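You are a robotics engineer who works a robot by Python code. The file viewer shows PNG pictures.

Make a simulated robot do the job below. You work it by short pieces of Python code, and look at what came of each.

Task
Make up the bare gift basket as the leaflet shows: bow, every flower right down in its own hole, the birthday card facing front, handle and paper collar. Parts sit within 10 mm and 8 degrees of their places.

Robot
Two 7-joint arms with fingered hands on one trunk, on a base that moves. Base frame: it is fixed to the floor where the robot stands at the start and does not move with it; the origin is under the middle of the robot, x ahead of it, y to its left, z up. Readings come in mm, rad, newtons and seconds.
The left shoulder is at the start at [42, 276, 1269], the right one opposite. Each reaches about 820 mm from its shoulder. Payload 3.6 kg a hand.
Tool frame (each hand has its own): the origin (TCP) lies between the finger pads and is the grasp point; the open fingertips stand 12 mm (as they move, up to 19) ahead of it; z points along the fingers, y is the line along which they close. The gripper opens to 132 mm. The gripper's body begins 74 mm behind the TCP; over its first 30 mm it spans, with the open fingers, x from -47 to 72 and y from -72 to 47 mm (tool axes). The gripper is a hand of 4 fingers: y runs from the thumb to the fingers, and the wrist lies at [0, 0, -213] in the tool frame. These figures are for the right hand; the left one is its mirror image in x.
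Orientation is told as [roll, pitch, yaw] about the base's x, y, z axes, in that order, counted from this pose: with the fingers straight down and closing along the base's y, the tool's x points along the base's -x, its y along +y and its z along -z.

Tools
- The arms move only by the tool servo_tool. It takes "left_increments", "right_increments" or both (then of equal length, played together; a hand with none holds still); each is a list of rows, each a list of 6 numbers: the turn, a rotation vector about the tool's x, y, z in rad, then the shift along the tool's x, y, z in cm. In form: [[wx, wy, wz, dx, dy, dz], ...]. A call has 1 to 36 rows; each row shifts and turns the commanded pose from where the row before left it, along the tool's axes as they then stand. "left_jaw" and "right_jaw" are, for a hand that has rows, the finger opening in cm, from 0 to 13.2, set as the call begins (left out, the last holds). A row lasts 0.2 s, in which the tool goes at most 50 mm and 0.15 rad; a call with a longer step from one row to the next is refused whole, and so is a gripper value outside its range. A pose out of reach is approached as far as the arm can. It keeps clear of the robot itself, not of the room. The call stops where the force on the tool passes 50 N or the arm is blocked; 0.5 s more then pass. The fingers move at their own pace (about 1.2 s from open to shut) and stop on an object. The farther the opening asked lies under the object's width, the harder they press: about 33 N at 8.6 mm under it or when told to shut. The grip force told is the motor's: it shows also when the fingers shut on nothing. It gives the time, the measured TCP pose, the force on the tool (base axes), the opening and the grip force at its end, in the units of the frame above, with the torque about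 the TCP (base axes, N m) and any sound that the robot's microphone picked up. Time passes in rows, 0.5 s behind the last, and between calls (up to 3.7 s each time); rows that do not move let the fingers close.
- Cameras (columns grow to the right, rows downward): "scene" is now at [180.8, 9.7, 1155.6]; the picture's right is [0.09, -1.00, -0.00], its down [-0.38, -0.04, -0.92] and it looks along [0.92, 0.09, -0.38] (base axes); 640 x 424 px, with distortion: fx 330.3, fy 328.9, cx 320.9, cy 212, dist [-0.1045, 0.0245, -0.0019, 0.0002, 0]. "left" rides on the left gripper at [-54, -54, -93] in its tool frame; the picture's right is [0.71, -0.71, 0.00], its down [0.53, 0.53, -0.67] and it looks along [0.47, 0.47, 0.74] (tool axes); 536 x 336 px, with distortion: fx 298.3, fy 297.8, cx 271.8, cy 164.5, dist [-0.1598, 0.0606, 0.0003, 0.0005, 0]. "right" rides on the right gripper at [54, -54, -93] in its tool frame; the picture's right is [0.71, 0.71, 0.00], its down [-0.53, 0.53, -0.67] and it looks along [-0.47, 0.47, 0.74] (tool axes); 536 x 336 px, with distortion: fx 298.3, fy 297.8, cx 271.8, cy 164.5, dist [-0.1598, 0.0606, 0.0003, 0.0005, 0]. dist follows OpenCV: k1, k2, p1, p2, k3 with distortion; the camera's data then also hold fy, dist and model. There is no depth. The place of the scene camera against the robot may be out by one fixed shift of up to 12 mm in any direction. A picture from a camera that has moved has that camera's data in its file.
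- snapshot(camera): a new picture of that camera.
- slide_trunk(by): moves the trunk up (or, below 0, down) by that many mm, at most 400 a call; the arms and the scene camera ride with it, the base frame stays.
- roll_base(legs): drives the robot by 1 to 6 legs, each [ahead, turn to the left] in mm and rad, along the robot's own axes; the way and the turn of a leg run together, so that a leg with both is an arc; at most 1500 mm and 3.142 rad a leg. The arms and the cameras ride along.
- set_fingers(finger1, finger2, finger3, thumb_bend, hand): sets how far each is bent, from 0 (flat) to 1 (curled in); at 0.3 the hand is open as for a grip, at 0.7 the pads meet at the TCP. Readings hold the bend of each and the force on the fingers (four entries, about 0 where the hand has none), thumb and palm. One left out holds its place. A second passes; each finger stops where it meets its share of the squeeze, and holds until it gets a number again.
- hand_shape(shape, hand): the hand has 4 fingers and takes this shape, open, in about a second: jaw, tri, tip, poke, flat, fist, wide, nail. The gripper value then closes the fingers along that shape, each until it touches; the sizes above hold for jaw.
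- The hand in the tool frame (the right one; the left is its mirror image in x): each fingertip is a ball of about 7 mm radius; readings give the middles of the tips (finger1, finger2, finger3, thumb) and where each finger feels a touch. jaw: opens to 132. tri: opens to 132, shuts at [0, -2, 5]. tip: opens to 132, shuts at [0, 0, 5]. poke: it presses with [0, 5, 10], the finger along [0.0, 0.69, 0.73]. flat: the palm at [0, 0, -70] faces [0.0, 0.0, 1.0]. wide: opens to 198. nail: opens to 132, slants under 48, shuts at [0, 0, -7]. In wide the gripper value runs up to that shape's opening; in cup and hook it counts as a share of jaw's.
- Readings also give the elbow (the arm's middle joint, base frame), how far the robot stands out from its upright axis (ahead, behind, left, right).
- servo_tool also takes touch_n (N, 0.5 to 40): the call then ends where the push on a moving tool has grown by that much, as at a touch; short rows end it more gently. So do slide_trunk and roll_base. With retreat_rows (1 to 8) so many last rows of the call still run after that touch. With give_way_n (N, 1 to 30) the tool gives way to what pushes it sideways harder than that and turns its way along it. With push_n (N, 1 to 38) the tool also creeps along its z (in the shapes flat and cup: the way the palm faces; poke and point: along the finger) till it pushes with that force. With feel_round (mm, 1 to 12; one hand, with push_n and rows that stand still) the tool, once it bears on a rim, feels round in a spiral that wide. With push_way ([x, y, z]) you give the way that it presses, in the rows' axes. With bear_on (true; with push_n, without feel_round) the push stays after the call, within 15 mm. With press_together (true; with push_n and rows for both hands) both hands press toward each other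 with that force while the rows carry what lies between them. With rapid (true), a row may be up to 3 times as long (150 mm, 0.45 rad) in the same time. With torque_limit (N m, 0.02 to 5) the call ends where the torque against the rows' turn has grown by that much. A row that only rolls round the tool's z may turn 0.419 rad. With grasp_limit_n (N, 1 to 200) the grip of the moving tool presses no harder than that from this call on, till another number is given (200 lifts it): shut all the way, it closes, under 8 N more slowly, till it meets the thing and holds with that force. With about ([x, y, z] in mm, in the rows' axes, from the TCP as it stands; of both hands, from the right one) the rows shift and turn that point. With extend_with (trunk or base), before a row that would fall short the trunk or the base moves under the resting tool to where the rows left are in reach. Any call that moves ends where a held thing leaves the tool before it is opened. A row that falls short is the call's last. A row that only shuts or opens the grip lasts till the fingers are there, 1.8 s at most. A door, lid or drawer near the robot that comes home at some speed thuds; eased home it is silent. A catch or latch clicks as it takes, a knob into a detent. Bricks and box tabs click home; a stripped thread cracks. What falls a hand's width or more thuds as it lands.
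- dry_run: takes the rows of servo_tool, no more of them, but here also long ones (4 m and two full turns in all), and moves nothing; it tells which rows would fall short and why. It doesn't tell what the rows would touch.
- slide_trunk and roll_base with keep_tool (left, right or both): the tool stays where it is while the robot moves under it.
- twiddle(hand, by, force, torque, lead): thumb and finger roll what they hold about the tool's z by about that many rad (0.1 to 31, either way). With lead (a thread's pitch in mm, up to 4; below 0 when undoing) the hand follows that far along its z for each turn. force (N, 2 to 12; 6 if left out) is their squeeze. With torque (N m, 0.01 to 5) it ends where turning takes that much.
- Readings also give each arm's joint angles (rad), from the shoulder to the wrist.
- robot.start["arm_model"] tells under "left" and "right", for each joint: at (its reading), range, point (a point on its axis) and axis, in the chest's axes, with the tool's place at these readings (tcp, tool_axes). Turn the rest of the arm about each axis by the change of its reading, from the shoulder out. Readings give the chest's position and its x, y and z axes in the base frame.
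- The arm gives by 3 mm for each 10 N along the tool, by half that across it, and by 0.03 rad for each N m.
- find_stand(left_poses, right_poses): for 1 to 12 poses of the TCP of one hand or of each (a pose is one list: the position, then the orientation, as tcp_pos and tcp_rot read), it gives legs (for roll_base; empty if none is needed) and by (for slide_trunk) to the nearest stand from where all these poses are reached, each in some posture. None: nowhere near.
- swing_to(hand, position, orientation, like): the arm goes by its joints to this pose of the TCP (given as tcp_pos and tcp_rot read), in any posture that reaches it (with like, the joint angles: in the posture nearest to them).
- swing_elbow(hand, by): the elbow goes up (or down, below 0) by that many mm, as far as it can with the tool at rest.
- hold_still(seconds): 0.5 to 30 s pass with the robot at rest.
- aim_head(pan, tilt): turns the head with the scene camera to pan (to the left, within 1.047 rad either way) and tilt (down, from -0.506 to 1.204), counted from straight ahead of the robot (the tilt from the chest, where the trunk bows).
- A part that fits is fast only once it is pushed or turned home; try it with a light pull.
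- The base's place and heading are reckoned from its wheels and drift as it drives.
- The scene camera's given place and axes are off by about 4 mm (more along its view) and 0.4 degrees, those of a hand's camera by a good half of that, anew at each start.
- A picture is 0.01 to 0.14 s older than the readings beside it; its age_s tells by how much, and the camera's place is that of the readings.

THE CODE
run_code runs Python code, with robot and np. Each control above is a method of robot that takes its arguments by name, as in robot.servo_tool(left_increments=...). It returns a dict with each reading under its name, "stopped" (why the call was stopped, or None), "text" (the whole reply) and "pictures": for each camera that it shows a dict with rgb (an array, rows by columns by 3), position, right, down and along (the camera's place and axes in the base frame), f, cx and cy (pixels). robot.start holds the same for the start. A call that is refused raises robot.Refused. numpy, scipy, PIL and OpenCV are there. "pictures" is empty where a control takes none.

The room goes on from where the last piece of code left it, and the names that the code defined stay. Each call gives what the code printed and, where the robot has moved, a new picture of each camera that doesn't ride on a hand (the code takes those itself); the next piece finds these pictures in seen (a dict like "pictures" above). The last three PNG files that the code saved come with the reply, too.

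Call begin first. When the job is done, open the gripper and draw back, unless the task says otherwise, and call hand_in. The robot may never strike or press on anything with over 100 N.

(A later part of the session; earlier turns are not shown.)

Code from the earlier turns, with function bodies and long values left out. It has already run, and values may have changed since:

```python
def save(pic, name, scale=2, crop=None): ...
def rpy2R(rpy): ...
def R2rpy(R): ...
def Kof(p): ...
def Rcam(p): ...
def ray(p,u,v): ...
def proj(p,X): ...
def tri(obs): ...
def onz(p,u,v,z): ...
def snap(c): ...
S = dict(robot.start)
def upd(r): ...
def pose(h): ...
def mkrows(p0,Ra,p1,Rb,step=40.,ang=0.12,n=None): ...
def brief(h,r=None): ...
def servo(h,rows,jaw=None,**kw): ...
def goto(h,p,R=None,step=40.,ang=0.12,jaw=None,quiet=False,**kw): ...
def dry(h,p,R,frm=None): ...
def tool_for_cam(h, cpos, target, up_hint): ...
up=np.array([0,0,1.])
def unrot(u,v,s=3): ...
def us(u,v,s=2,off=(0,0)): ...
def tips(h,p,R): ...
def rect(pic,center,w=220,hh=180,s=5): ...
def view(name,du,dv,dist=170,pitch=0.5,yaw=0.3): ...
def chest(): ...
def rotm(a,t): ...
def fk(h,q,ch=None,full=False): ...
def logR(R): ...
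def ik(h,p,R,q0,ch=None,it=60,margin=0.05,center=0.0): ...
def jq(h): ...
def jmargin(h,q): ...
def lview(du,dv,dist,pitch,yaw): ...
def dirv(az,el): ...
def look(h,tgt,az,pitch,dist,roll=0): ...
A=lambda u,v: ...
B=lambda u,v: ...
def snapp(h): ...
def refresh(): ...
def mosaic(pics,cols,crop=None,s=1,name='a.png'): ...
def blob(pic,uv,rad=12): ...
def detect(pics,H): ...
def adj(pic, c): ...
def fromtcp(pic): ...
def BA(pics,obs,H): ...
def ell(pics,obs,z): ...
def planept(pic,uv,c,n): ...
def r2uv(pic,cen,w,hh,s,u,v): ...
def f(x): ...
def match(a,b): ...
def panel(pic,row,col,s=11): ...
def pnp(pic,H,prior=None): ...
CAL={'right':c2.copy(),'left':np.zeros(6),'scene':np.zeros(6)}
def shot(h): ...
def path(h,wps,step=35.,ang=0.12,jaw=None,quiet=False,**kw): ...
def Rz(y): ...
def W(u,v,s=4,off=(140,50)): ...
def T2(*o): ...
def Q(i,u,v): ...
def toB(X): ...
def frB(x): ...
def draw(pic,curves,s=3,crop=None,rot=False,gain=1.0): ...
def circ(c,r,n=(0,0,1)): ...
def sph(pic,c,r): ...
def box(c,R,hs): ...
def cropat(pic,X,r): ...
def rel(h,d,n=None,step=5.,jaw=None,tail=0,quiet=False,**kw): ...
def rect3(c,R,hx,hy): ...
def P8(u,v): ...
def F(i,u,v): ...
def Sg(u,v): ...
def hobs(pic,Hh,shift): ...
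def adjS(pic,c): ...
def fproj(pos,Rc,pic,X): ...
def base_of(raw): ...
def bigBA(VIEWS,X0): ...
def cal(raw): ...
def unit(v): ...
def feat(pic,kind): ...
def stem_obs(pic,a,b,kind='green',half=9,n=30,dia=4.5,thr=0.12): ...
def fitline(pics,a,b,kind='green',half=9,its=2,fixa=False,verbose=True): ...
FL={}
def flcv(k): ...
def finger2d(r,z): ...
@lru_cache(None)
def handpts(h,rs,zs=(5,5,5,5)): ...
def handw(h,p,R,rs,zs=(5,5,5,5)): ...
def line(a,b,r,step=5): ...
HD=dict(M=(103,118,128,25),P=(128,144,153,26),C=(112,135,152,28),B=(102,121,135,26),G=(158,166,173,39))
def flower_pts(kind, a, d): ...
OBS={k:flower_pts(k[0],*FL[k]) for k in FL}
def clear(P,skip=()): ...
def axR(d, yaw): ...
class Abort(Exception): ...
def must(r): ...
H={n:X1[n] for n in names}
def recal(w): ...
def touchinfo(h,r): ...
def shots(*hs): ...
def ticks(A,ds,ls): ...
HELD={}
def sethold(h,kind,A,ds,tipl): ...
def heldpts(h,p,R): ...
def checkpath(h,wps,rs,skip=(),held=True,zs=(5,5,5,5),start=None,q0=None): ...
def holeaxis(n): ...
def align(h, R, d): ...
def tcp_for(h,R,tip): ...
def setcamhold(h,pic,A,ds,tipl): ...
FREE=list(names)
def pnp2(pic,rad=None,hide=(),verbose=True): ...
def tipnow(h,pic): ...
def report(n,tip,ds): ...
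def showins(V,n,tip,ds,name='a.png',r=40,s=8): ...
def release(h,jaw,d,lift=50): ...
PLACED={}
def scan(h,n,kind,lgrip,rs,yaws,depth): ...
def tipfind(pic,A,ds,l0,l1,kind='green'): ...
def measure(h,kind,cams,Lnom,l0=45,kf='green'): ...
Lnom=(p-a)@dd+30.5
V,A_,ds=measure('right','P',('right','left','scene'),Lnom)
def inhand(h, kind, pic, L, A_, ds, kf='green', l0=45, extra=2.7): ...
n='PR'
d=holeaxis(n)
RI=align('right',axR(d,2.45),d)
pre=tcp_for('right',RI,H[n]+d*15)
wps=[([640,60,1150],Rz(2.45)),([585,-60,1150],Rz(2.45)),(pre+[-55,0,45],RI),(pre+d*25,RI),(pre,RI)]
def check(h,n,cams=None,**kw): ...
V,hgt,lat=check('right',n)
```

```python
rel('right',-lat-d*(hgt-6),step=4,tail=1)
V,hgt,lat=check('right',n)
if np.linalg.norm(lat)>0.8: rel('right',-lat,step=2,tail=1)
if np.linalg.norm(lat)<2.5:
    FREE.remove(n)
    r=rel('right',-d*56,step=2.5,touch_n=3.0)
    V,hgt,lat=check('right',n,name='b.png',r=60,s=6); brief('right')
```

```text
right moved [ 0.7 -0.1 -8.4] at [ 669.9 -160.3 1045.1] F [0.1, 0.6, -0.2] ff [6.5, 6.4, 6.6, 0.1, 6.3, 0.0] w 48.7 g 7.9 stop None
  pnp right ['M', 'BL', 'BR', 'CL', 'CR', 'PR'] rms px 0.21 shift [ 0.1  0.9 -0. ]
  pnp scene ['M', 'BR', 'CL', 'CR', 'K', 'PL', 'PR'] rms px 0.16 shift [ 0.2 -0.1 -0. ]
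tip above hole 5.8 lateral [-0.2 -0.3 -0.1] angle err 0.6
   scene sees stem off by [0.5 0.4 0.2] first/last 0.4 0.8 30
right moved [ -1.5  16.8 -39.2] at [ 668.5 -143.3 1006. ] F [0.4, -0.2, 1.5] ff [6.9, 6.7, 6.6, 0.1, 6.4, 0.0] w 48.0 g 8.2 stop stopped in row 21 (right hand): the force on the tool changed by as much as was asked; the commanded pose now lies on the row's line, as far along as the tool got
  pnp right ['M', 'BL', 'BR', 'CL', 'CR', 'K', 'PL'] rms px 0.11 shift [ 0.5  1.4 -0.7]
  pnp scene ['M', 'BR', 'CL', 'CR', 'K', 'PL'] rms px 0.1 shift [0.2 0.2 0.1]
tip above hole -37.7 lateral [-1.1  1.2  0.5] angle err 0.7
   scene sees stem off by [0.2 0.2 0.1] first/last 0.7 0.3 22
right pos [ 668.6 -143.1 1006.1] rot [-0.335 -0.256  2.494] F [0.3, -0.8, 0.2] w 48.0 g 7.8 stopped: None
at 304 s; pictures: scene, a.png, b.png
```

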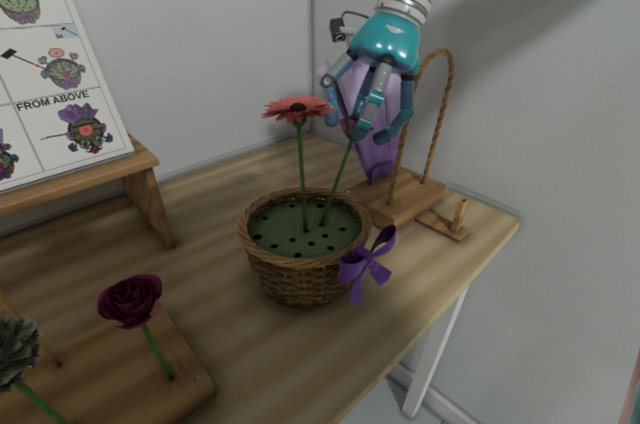

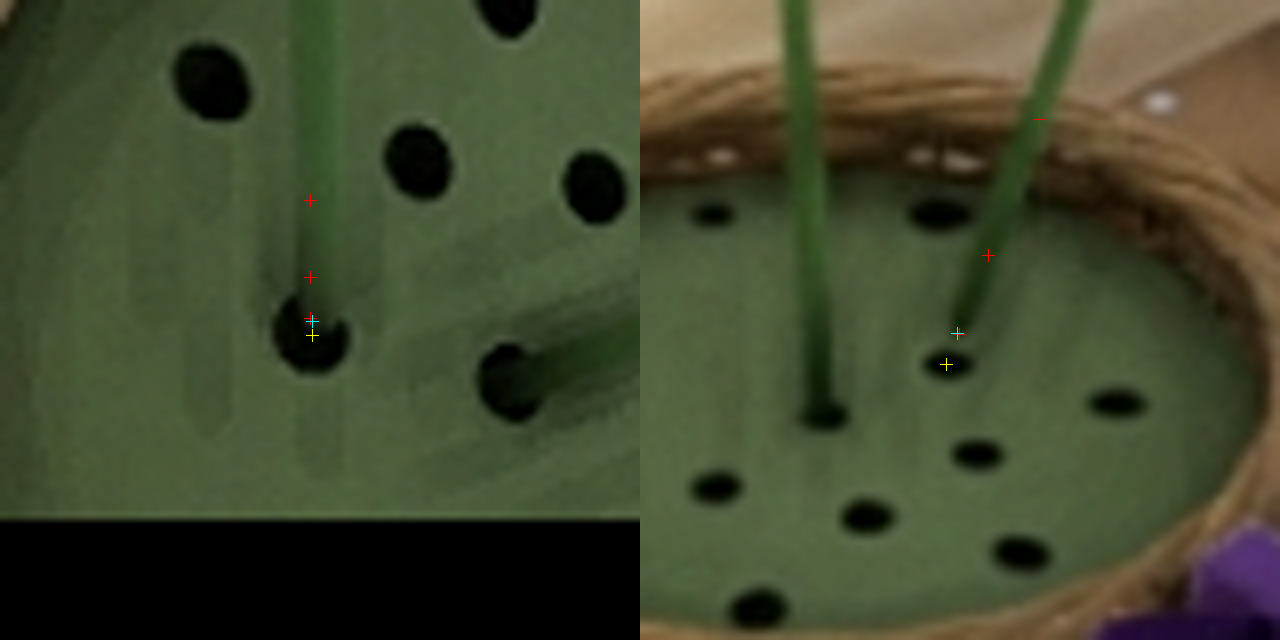

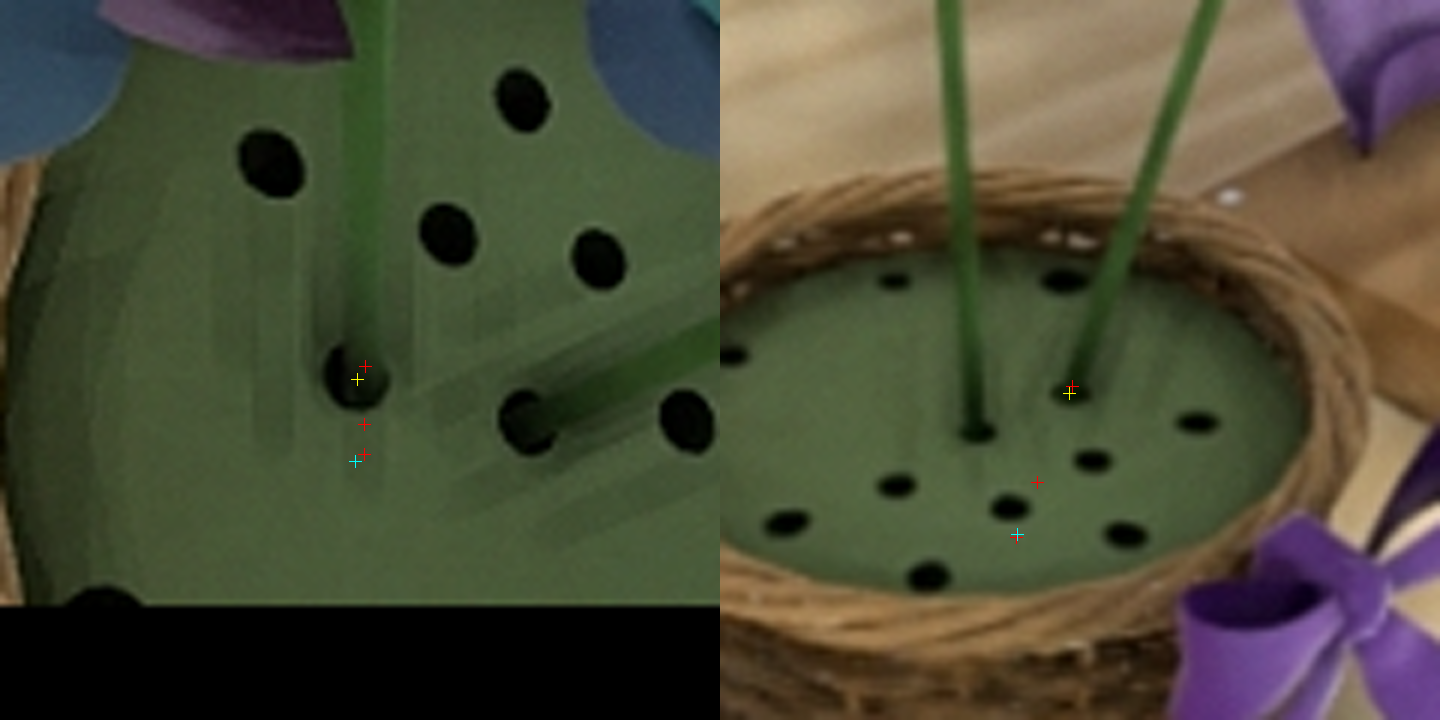

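```python
def seat(h,n,F=7.0,mx=14):
    d=holeaxis(n); r=rel(h,-d*mx,step=1.0,touch_n=F)
    V,hgt,lat=check(h,n,name='b.png',r=60,s=6); return hgt
def letgo(h,n,jaw,hgt,lift=60):
    d=holeaxis(n); kind=HELD[h]['kind']; rel(h,d*0.7,step=1,quiet=True)
    release(h,jaw,d,lift); PLACED[n]=(H[n]+d*hgt,d)
    if kind!='K': OBS['p'+n]=flower_pts(kind,H[n]+d*(30.5+hgt),unit(d-0.04*up+0.04*d*d[2]))
hgt=seat('right',n)
letgo('right',n,6.8,hgt)
V=[pnp2(w) for w in shots('right','scene')]
A_,B_=fitline(V,H[n]+d*25,H[n]+d*105,half=7); ds=unit(B_-A_); print(A_-H[n]-ds*25,ds,d,np.degrees(np.arccos(ds[2])))
```

```text
right moved [ 1.1  0.6 -1.4] at [ 669.7 -142.5 1004.7] F [0.5, -1.9, 1.7] ff [7.1, 7.1, 6.5, 0.0, 6.6, 0.1] w 48.0 g 8.2 stop stopped in row 6 (right hand): the force on the tool changed by as much as was asked; the commanded pose now lies on the row's line, as far along as the tool got
  pnp right ['M', 'BL', 'BR', 'CL', 'CR', 'K', 'PL'] rms px 0.12 shift [ 1.1  1.6 -0.8]
  pnp scene ['M', 'BR', 'CL', 'CR', 'K', 'PL'] rms px 0.1 shift [0.1 0.2 0.1]
tip above hole -38.5 lateral [-0.8  1.2  0.5] angle err 0.8
   scene sees stem off by [0.4 0.3 0.1] first/last 1.1 0.5 21
released w 67.7 ff [0.0, 0.0, 0.0, 0.1, 0.0, 0.1]
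right moved [  2.2 -22.   55.5] at [ 669.3 -165.9 1060. ] F [-0.4, 0.4, -0.4] ff [0.0, 0.0, 0.0, 0.0, 0.0, 0.0] w 67.7 g 0.0 stop None
  pnp right ['BL', 'CL', 'CR'] rms px 0.24 shift [0.1 1.5 0.5]
  pnp scene ['M', 'BR', 'CL', 'K', 'PL'] rms px 0.11 shift [0.2 0.2 0.1]
  n [18, 30] rms 0.31
[-0.774 -0.147 -0.027] [-0.002 -0.433  0.901] [-0.007 -0.387  0.922] 25.673348526926954
at 313 s; pictures: scene, b.png
```

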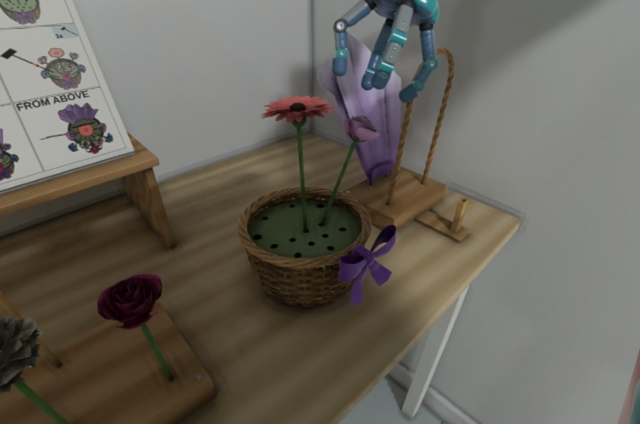

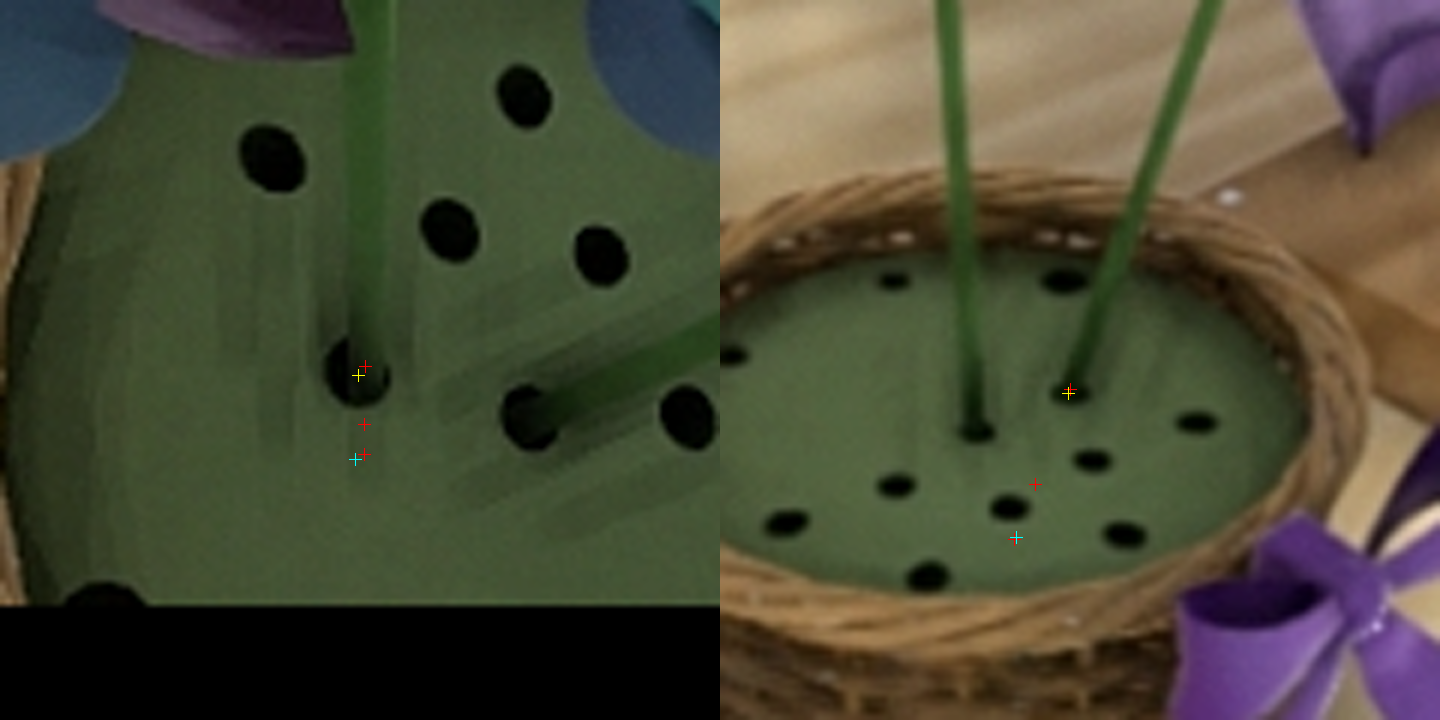

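```python
OBS['pG']=flower_pts('G',H['G']-up*4.5,unit([0.05,0,1]))
OBS['pot']=np.vstack([line([625,690,820],[625,690,900],62),line([625,690,900],[625,690,1150],12)])
wps=[([650,-185,1130],Rz(2.45)),([560,-230,1160],Rz(2.45))]
res=checkpath('right',wps,(41,)*4); assert min(r[0] for r in res)>5
must(path('right',wps,step=25))
scan('left','PL','P',146,(41,)*4,0.09+np.pi/4+np.arange(4)*np.pi/2,38)
def pickplan(h,k,yaw,lg,rs=41,via=()):
    a,dd=FL[k]; dg=unit(dd+0.5*up); Rg=axR(dg,yaw); pg=a+unit(dd+0.3*up)*lg
    wps=list(via)+[(pg+dg*100,Rg),(pg+dg*32,Rg)]
    res=checkpath(h,wps+[(pg,Rg)],(rs,)*4,skip=[k]); return wps,pg,dg,res
k='P2'
wps,pg,dg,res=pickplan('left',k,0.875,146,via=[([570,480,1110],Rz(2.6))])
```

```text
[ 650. -185. 1130.] (43.0, 'pG') ikerr 0.0 jm 0.5 q [ 1.52  1.63 -1.39  1.99 -1.3   1.5  -0.12] wrist [ 650. -185. 1343.]
   [ 560. -230. 1160.] (77.4, 'handle') ikerr 0.0 jm 0.29 q [ 1.55  1.98 -1.35  2.23 -1.2   1.55 -0.22] wrist [ 560. -230. 1373.]
right at [ 558.6 -228.6 1160.4] err [-1.4  1.4  0.4] angerr 0.17 F [0.8, -0.6, -0.6] w 67.7 stop None q [ 1.5   1.99 -1.3   2.24 -1.19  1.55 -0.22]
0.88 [(7.4, 'pG'), (13.6, 'pG'), (30.6, 'pG')] [ 1.72  0.1  -1.43  1.24 -1.44  1.03  0.67] 0.0
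2.45 [(7.4, 'pG'), (13.6, 'pG'), (30.6, 'pG')] [ 2.46 -0.22 -2.49  1.22 -2.51 -0.63 -2.  ] 0.0
4.02 [(7.4, 'pG'), (13.6, 'pG'), (30.6, 'pG')] [ 1.81  0.11 -1.55  1.24 -1.3   0.93 -2.49] 0.0
5.59 [(7.4, 'pG'), (13.6, 'pG'), (30.6, 'pG')] [ 1.74  0.11 -1.46  1.24 -1.41  1.   -0.9 ] 0.0
   [ 570.  480. 1110.] (60.4, 'B2') ikerr 0.0 jm 0.05 q [ 1.88  1.33 -1.75  2.17 -1.27  1.28  2.05] wrist [ 570.  480. 1323.]
   [ 653.  495. 1082.] (95.1, 'C2') ikerr 0.0 jm 0.35 q [ 1.69  1.19 -1.65  1.86 -1.35  1.3   0.17] wrist [ 647.  494. 1295.]
   [ 655.  495. 1014.] (39.9, 'C2') ikerr 0.0 jm 0.65 q [ 1.58  1.13 -1.7   1.85 -1.46  1.18  0.2 ] wrist [ 649.  494. 1227.]
   [656. 496. 982.] (26.9, 'C2') ikerr 0.0 jm 0.68 q [ 1.53  1.1  -1.73  1.82 -1.51  1.13  0.21] wrist [ 650.  495. 1195.]
at 315 s; pictures: scene
```

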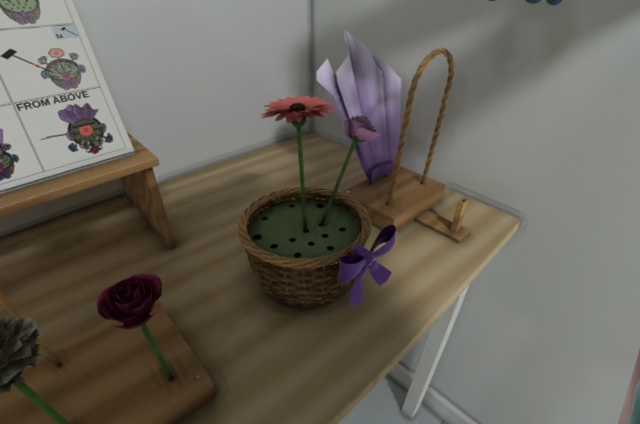

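```python
def hover(h,k,wps,jaw,head):
    must(path(h,wps[:-1],jaw=jaw,step=25)); must(path(h,wps[-1:],step=12))
    upd(robot.aim_head(pan=head[0],tilt=head[1]))
    a,dd=FL[k]; V=shots(h,'scene'); p,R=pose(h); l0,l1,l2,r=HD[k[0]]
    A_,B_=fitline(V,a+dd*8,a+dd*(l0-15),half=7); ds=unit(B_-A_); print('  head centre in tool',(R.T@(A_+ds*(l1-8)-p)).round(1),ds)
    cv_=[(circ(p+R@[0,0,l],r,R[:,2]),(255,0,0)) for l in [(p-a)@dd-l1]]
    mosaic([draw(V[0],cv_,2,(100,0,440,300),gain=1.3),draw(V[1],cv_,4,cropat(V[1],a+dd*l2,85),gain=1.3)[:600]],2,None,1,'a.png')
    return V
V=hover('left',k,wps,6.6,(0.6,0.45))
```

```text
left at [ 652.4  495.6 1082.2] err [-0.5  0.5  0.2] angerr 0.32 F [-0.7, 0.6, 0.3] w 64.7 stop None q [ 1.7   1.2  -1.65  1.87 -1.34  1.31  0.16]
left at [ 654.7  495.3 1012.5] err [ 0.  -0.1 -1.5] angerr 0.34 F [0.0, 0.4, -0.8] w 64.7 stop None q [ 1.58  1.13 -1.69  1.85 -1.46  1.2   0.21]
  n [28, 30] rms 0.24
  head centre in tool [-0.3  0.5 32.8] [-0.031  0.002  1.   ]
at 324 s; pictures: scene, a.png
```

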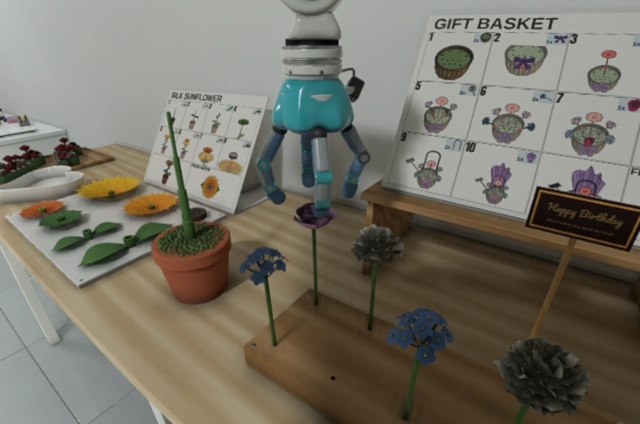

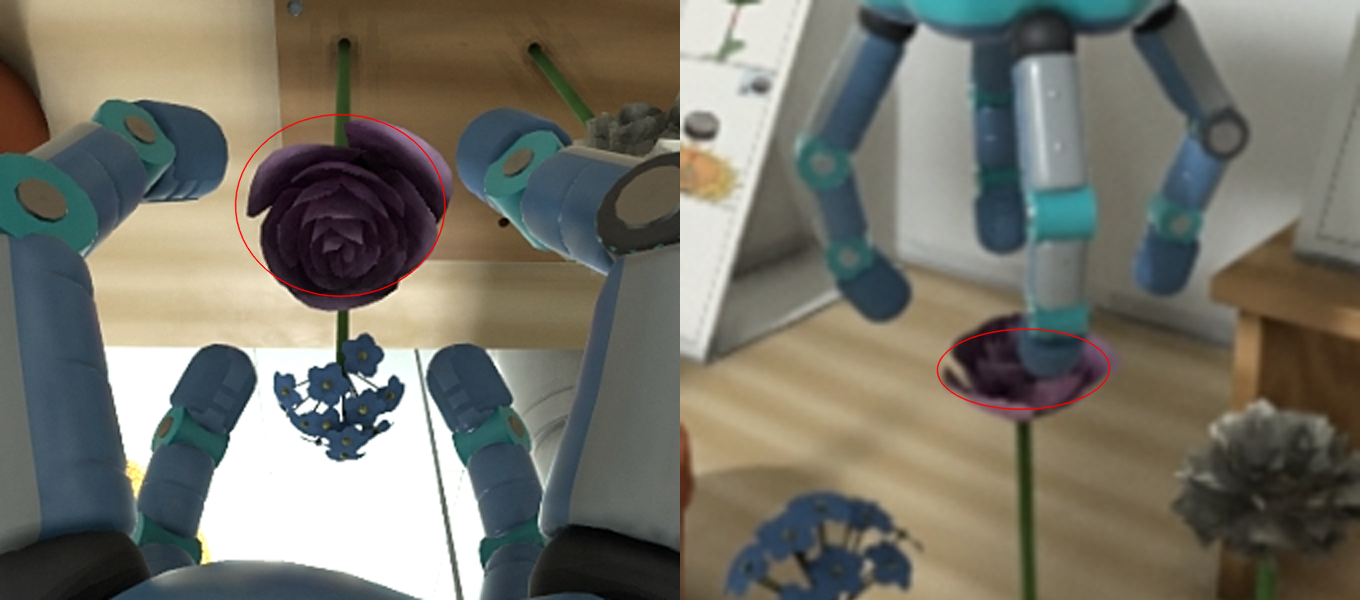

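```python
def grab(h,k,pg,F=8):
    p,R=pose(h); must(rel(h,(pg-p)*[0.5,0.5,1],step=4,touch_n=2.5))
    r=servo(h,[[0]*6]*10,0.0,grasp_limit_n=F); brief(h); print(S[h+'_fingertips'],S[h+'_finger forces'],touchinfo(h,r))
    a,dd=FL[k]; p,R=pose(h); HELD[h]={'grip':np.mean(S[h+'_fingertips'],0)}
    return (p-a)@dd+29.8
Lnom=grab('left',k,pg)
assert min(np.array(S['left_finger forces'])[[0,1,2,4]])>2
must(rel('left',dg*15,step=3,tail=1)); must(rel('left',dg*65,step=6,tail=1)); del OBS[k]
V,A_,ds=measure('left','P',('left','scene'),Lnom)
```

```text
left moved [  1.6   1.9 -31.2] at [656.2 497.2 981.6] F [-0.7, -0.7, 0.1] ff [0.0, 0.0, 0.0, 0.0, 0.1, 0.0] w 64.7 g 0.1 stop None
left pos [656.1 496.8 981.7] rot [-0.012 -0.025  0.878] F [-0.6, -0.2, 0.3] w 45.1 g 8.4 stopped: None
[[-30.0, 0.4, 5.4], [0.1, 32.0, 4.9], [28.5, 0.6, 5.2], [-0.7, -28.3, 4.8]] [7.3, 7.5, 7.5, 0.1, 7.4, 0.1] ['left_touch: [[-26.2, 1.8, 5.6], [-1.1, 25.9, 4.8], [24.1, -1.0, 4.0], [1.1, -24.2, 3.7]]']
left moved [-0.5 -0.4 15.6] at [655.6 496.4 997.3] F [0.5, 0.1, -0.6] ff [7.4, 7.4, 7.6, 0.0, 7.4, 0.0] w 45.1 g 7.6 stop None
left moved [-1.5 -0.8 64.8] at [ 654.1  495.6 1062.1] F [0.2, -0.1, -1.3] ff [7.4, 7.5, 6.2, 0.1, 6.7, 0.0] w 44.8 g 8.2 stop None
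  n [28, 30] rms 0.07
  line in tool [ 1.4 -0.9 45. ] [  6.2  -5.2 163.5] at grip [-0.2  0.5  5.1]
  tip z [179.7, 173.0] nominal 175.5
at 333 s; pictures: scene, a.png
```

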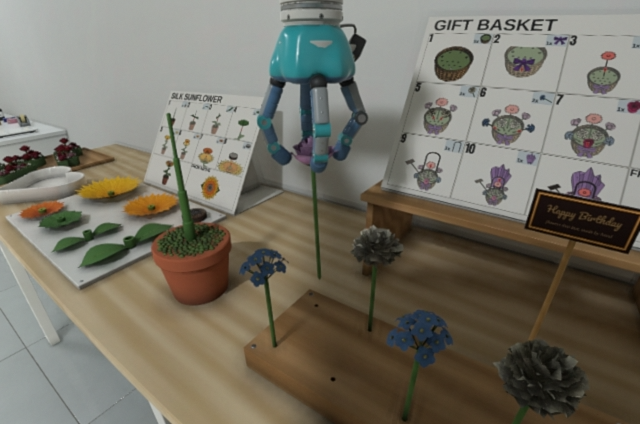

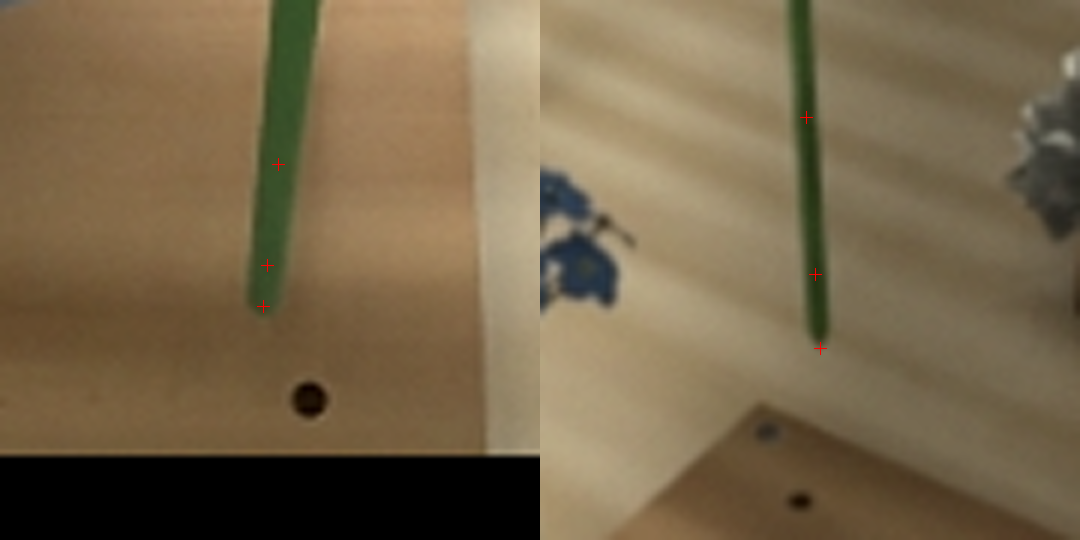

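```python
h='left'; inhand(h,'P',V[0],174.5,A_,ds)
n='PL'; d=holeaxis(n); RI=align(h,axR(d,0.875),d); pre=tcp_for(h,RI,H[n]+d*15)
Rc_=align(h,Rz(0.875),up)
wps=[([650,495,1195],Rc_),([628,380,1200],Rc_),([625,170,1195],Rc_),(pre+d*70+[-20,0,20],RI),(pre+d*25,RI),(pre,RI)]
res=checkpath(h,wps+[(pre-d*53,RI)],(30,)*4); assert min(r[0] for r in res)>4
r=dry(h,[w[0] for w in wps],[w[1] for w in wps])
```

```text
in hand: tip [  5.   -6.1 174.2] ax [ 0.034 -0.044  0.998] plane off -0.3 n 28
   [ 650.  495. 1195.] (52.3, 'C2') ikerr 0.0 jm 0.42 q [ 1.88  1.19 -1.56  1.75 -1.18  1.59  0.11] wrist [ 653.  484. 1408.]
   [ 628.  380. 1200.] (38.8, 'C2') ikerr 0.0 jm 0.42 q [ 1.96  0.96 -1.53  1.8  -1.11  1.54  0.4 ] wrist [ 631.  369. 1413.]
   [ 625.  170. 1195.] (38.8, 'K') ikerr 0.0 jm 0.47 q [ 2.07  0.35 -1.49  1.35 -1.05  1.53  0.59] wrist [ 628.  159. 1408.]
   [ 626.   59. 1139.] (46.6, 'M') ikerr 0.0 jm 0.52 q [ 1.95  0.24 -1.46  1.39 -1.21  1.07  0.71] wrist [ 612.  128. 1339.]
   [ 650.   42. 1077.] (34.1, 'rim') ikerr 0.0 jm 0.52 q [ 1.85  0.12 -1.53  1.23 -1.26  1.02  0.64] wrist [ 635.  111. 1278.]
   [ 652.   32. 1054.] (26.2, 'pG') ikerr 0.0 jm 0.47 q [ 1.82  0.07 -1.55  1.18 -1.28  0.99  0.62] wrist [ 637.  102. 1255.]
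   [ 656.   12. 1005.] (7.5, 'pG') ikerr 0.0 jm 0.34 q [ 1.75 -0.06 -1.59  1.02 -1.3   0.95  0.57] wrist [ 641.   82. 1206.]
every row is in reach
left fingertips at the last pose, as now bent (base frame): [[672.0, 52.0, 1044.0], [629.0, 49.0, 1042.0], [634.0, 10.0, 1056.0], [674.0, 14.0, 1057.0]]
at 333 s; pictures: scene
```

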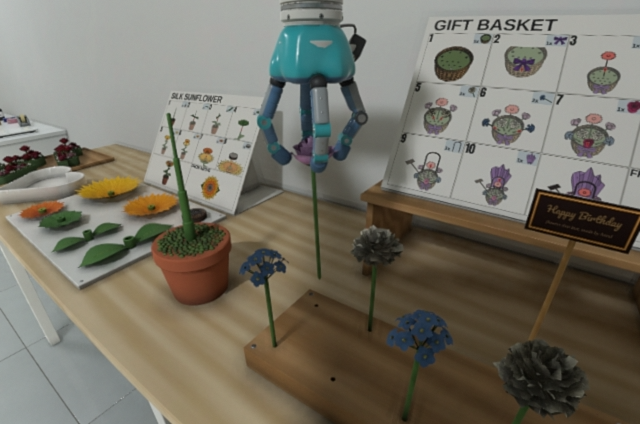

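```python
inhand(h,'P',V[0],174.5,A_,ds,extra=4.5)
upd(robot.aim_head(pan=-0.75,tilt=0.6))
must(path(h,wps[:4],step=25)); must(path(h,wps[4:],step=10))
V,hgt,lat=check(h,n)
```

```text
in hand: tip [  5.2  -5.7 174.2] ax [ 0.035 -0.042  0.999] plane off -0.3 n 28
left at [ 625.5   57.2 1139.8] err [-0.8 -1.5  1.2] angerr 0.43 F [0.3, -0.3, 0.1] w 43.9 stop None q [ 1.95  0.24 -1.46  1.39 -1.22  1.08  0.72]
left at [ 652.4   34.1 1053.8] err [ 0.5  1.9 -0.3] angerr 0.2 F [-0.9, -0.6, 0.0] w 43.9 stop None q [ 1.82  0.07 -1.54  1.18 -1.28  1.    0.62]
  pnp left ['M', 'BL', 'BR', 'CL', 'CR'] rms px 0.23 shift [0.4 1.  1. ]
  pnp scene ['M', 'BR', 'CL', 'CR', 'K', 'PL'] rms px 0.11 shift [0.1 0.2 0.2]
tip above hole 16.4 lateral [-0.2  2.3 -0.9] angle err 0.3
at 344 s; pictures: scene, a.png
```

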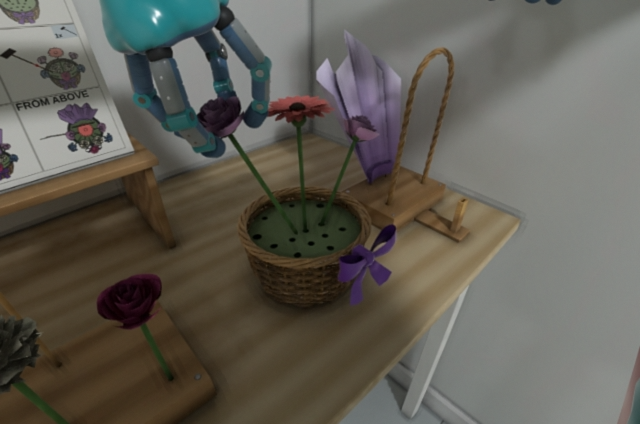

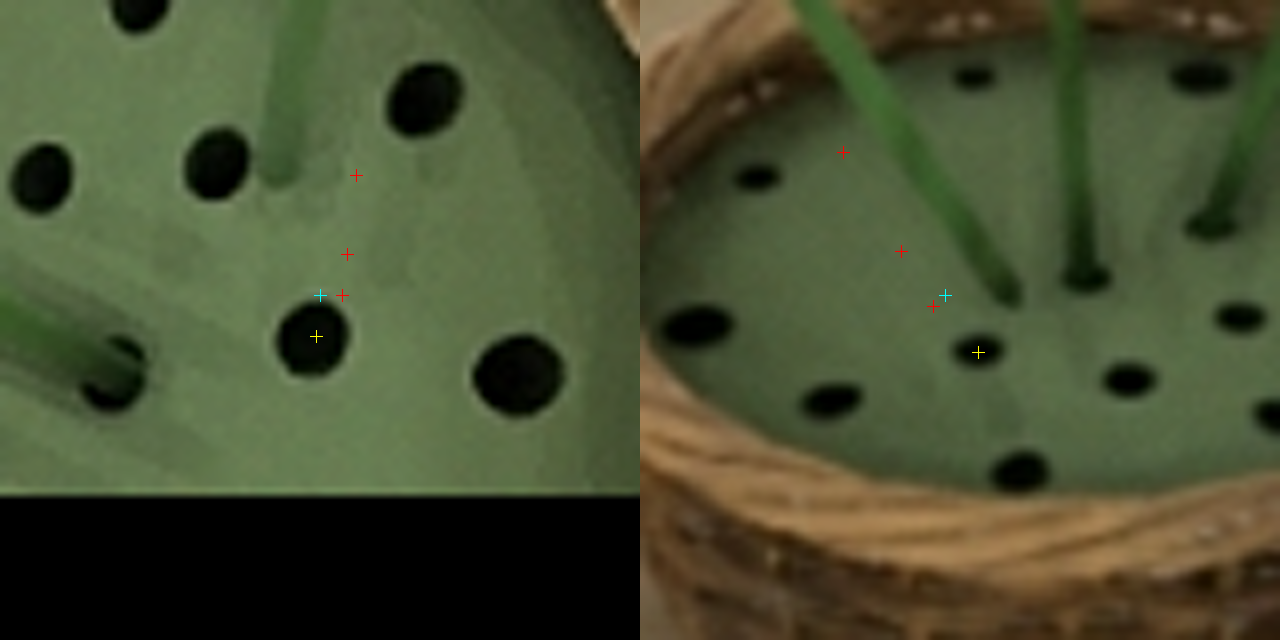

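```python
r=upd(robot.hold_still(seconds=1.0)); print(S['left_fingertips'],S['left_finger forces'],touchinfo('left',r))
V2=shots('left','scene')
mosaic([V[0],V2[0]],2,(130,0,410,260),3,'a.png'); save(V2[1],'b.png',5,(130,40,330,260))
```

```text
[[-24.1, -0.3, 4.7], [-0.5, 19.0, 6.4], [24.3, -0.2, 4.7], [0.6, -18.2, 5.6]] [0.1, 1.0, 0.0, 0.0, 1.0, 0.0] ['left_touch: [-, [0.5, 28.5, -14.3], -, [0.9, -18.3, -1.0]]']
at 345 s; pictures: scene, a.png, b.png
```

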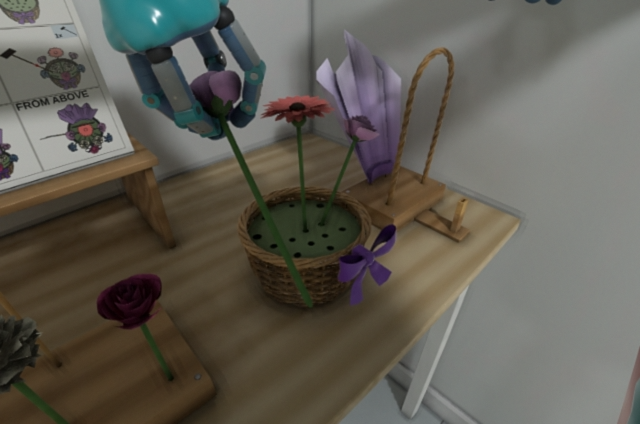

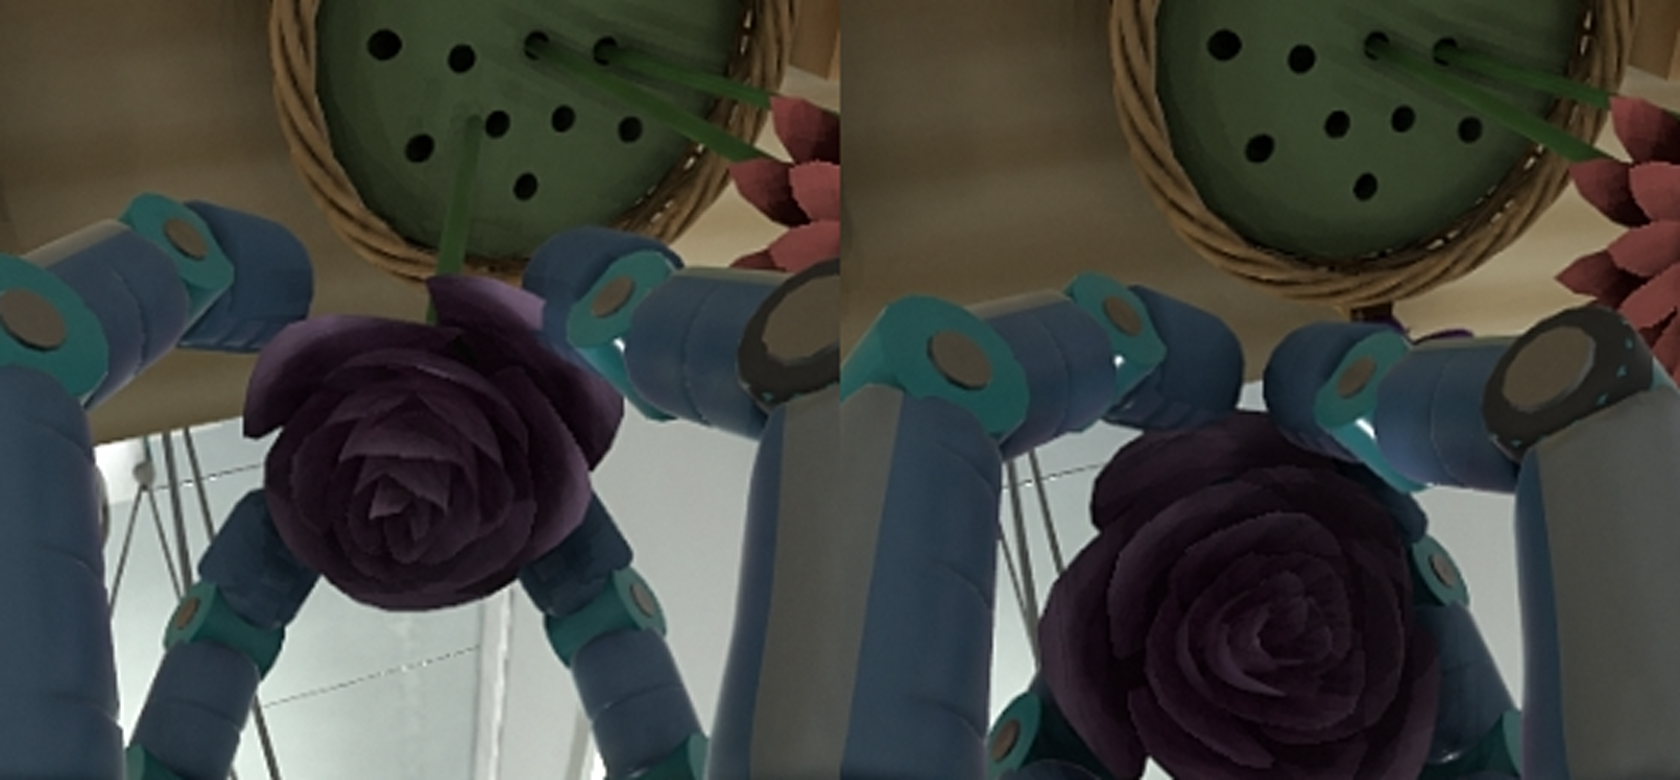

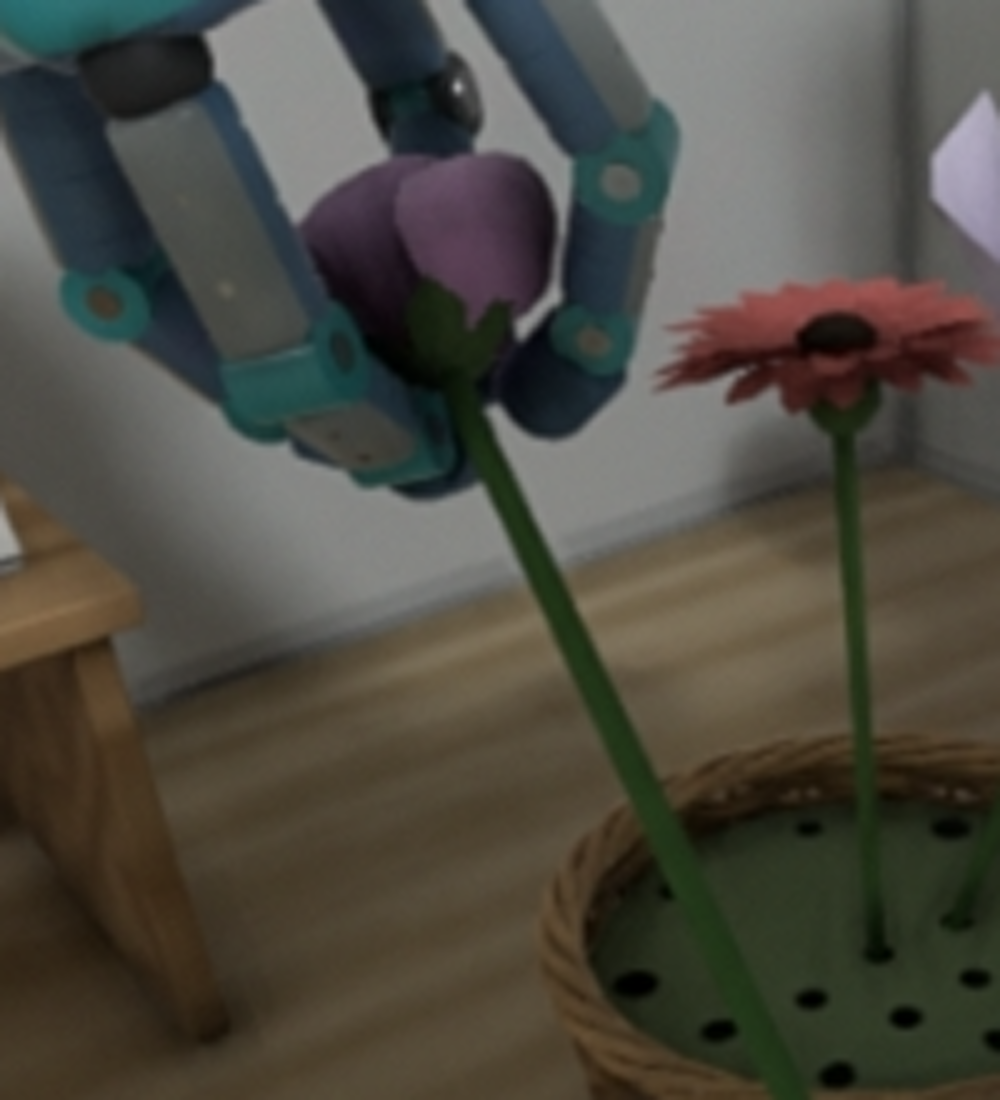

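```python
r=upd(robot.hold_still(seconds=0.5)); print(S['left_fingertips'],S['left_finger forces'],touchinfo('left',r),S['left_width'],S['left_grasp_force'],S['left_bend'],r['stopped'])
V3=[dict(cal(x),raw=x) for x in (snapp('left'),snapp('scene'),snapp('right'))]
save(V3[0],'a.png',2.5); save(V3[1],'b.png',4,(110,20,400,330)); save(np.rot90(V3[2]['rgb'],2).copy(),'c.png',2)
```

```text
[[-14.1, -0.1, 3.2], [0.2, 8.2, 2.3], [14.5, -0.5, 2.6], [-0.1, -11.4, 2.3]] [0.0, 0.1, 0.0, 0.1, 0.1, 0.1] [] 18.0 3.0 [0.67, 0.71, 0.67, 0.66] None
at 346 s; pictures: scene, a.png, b.png, c.png
```

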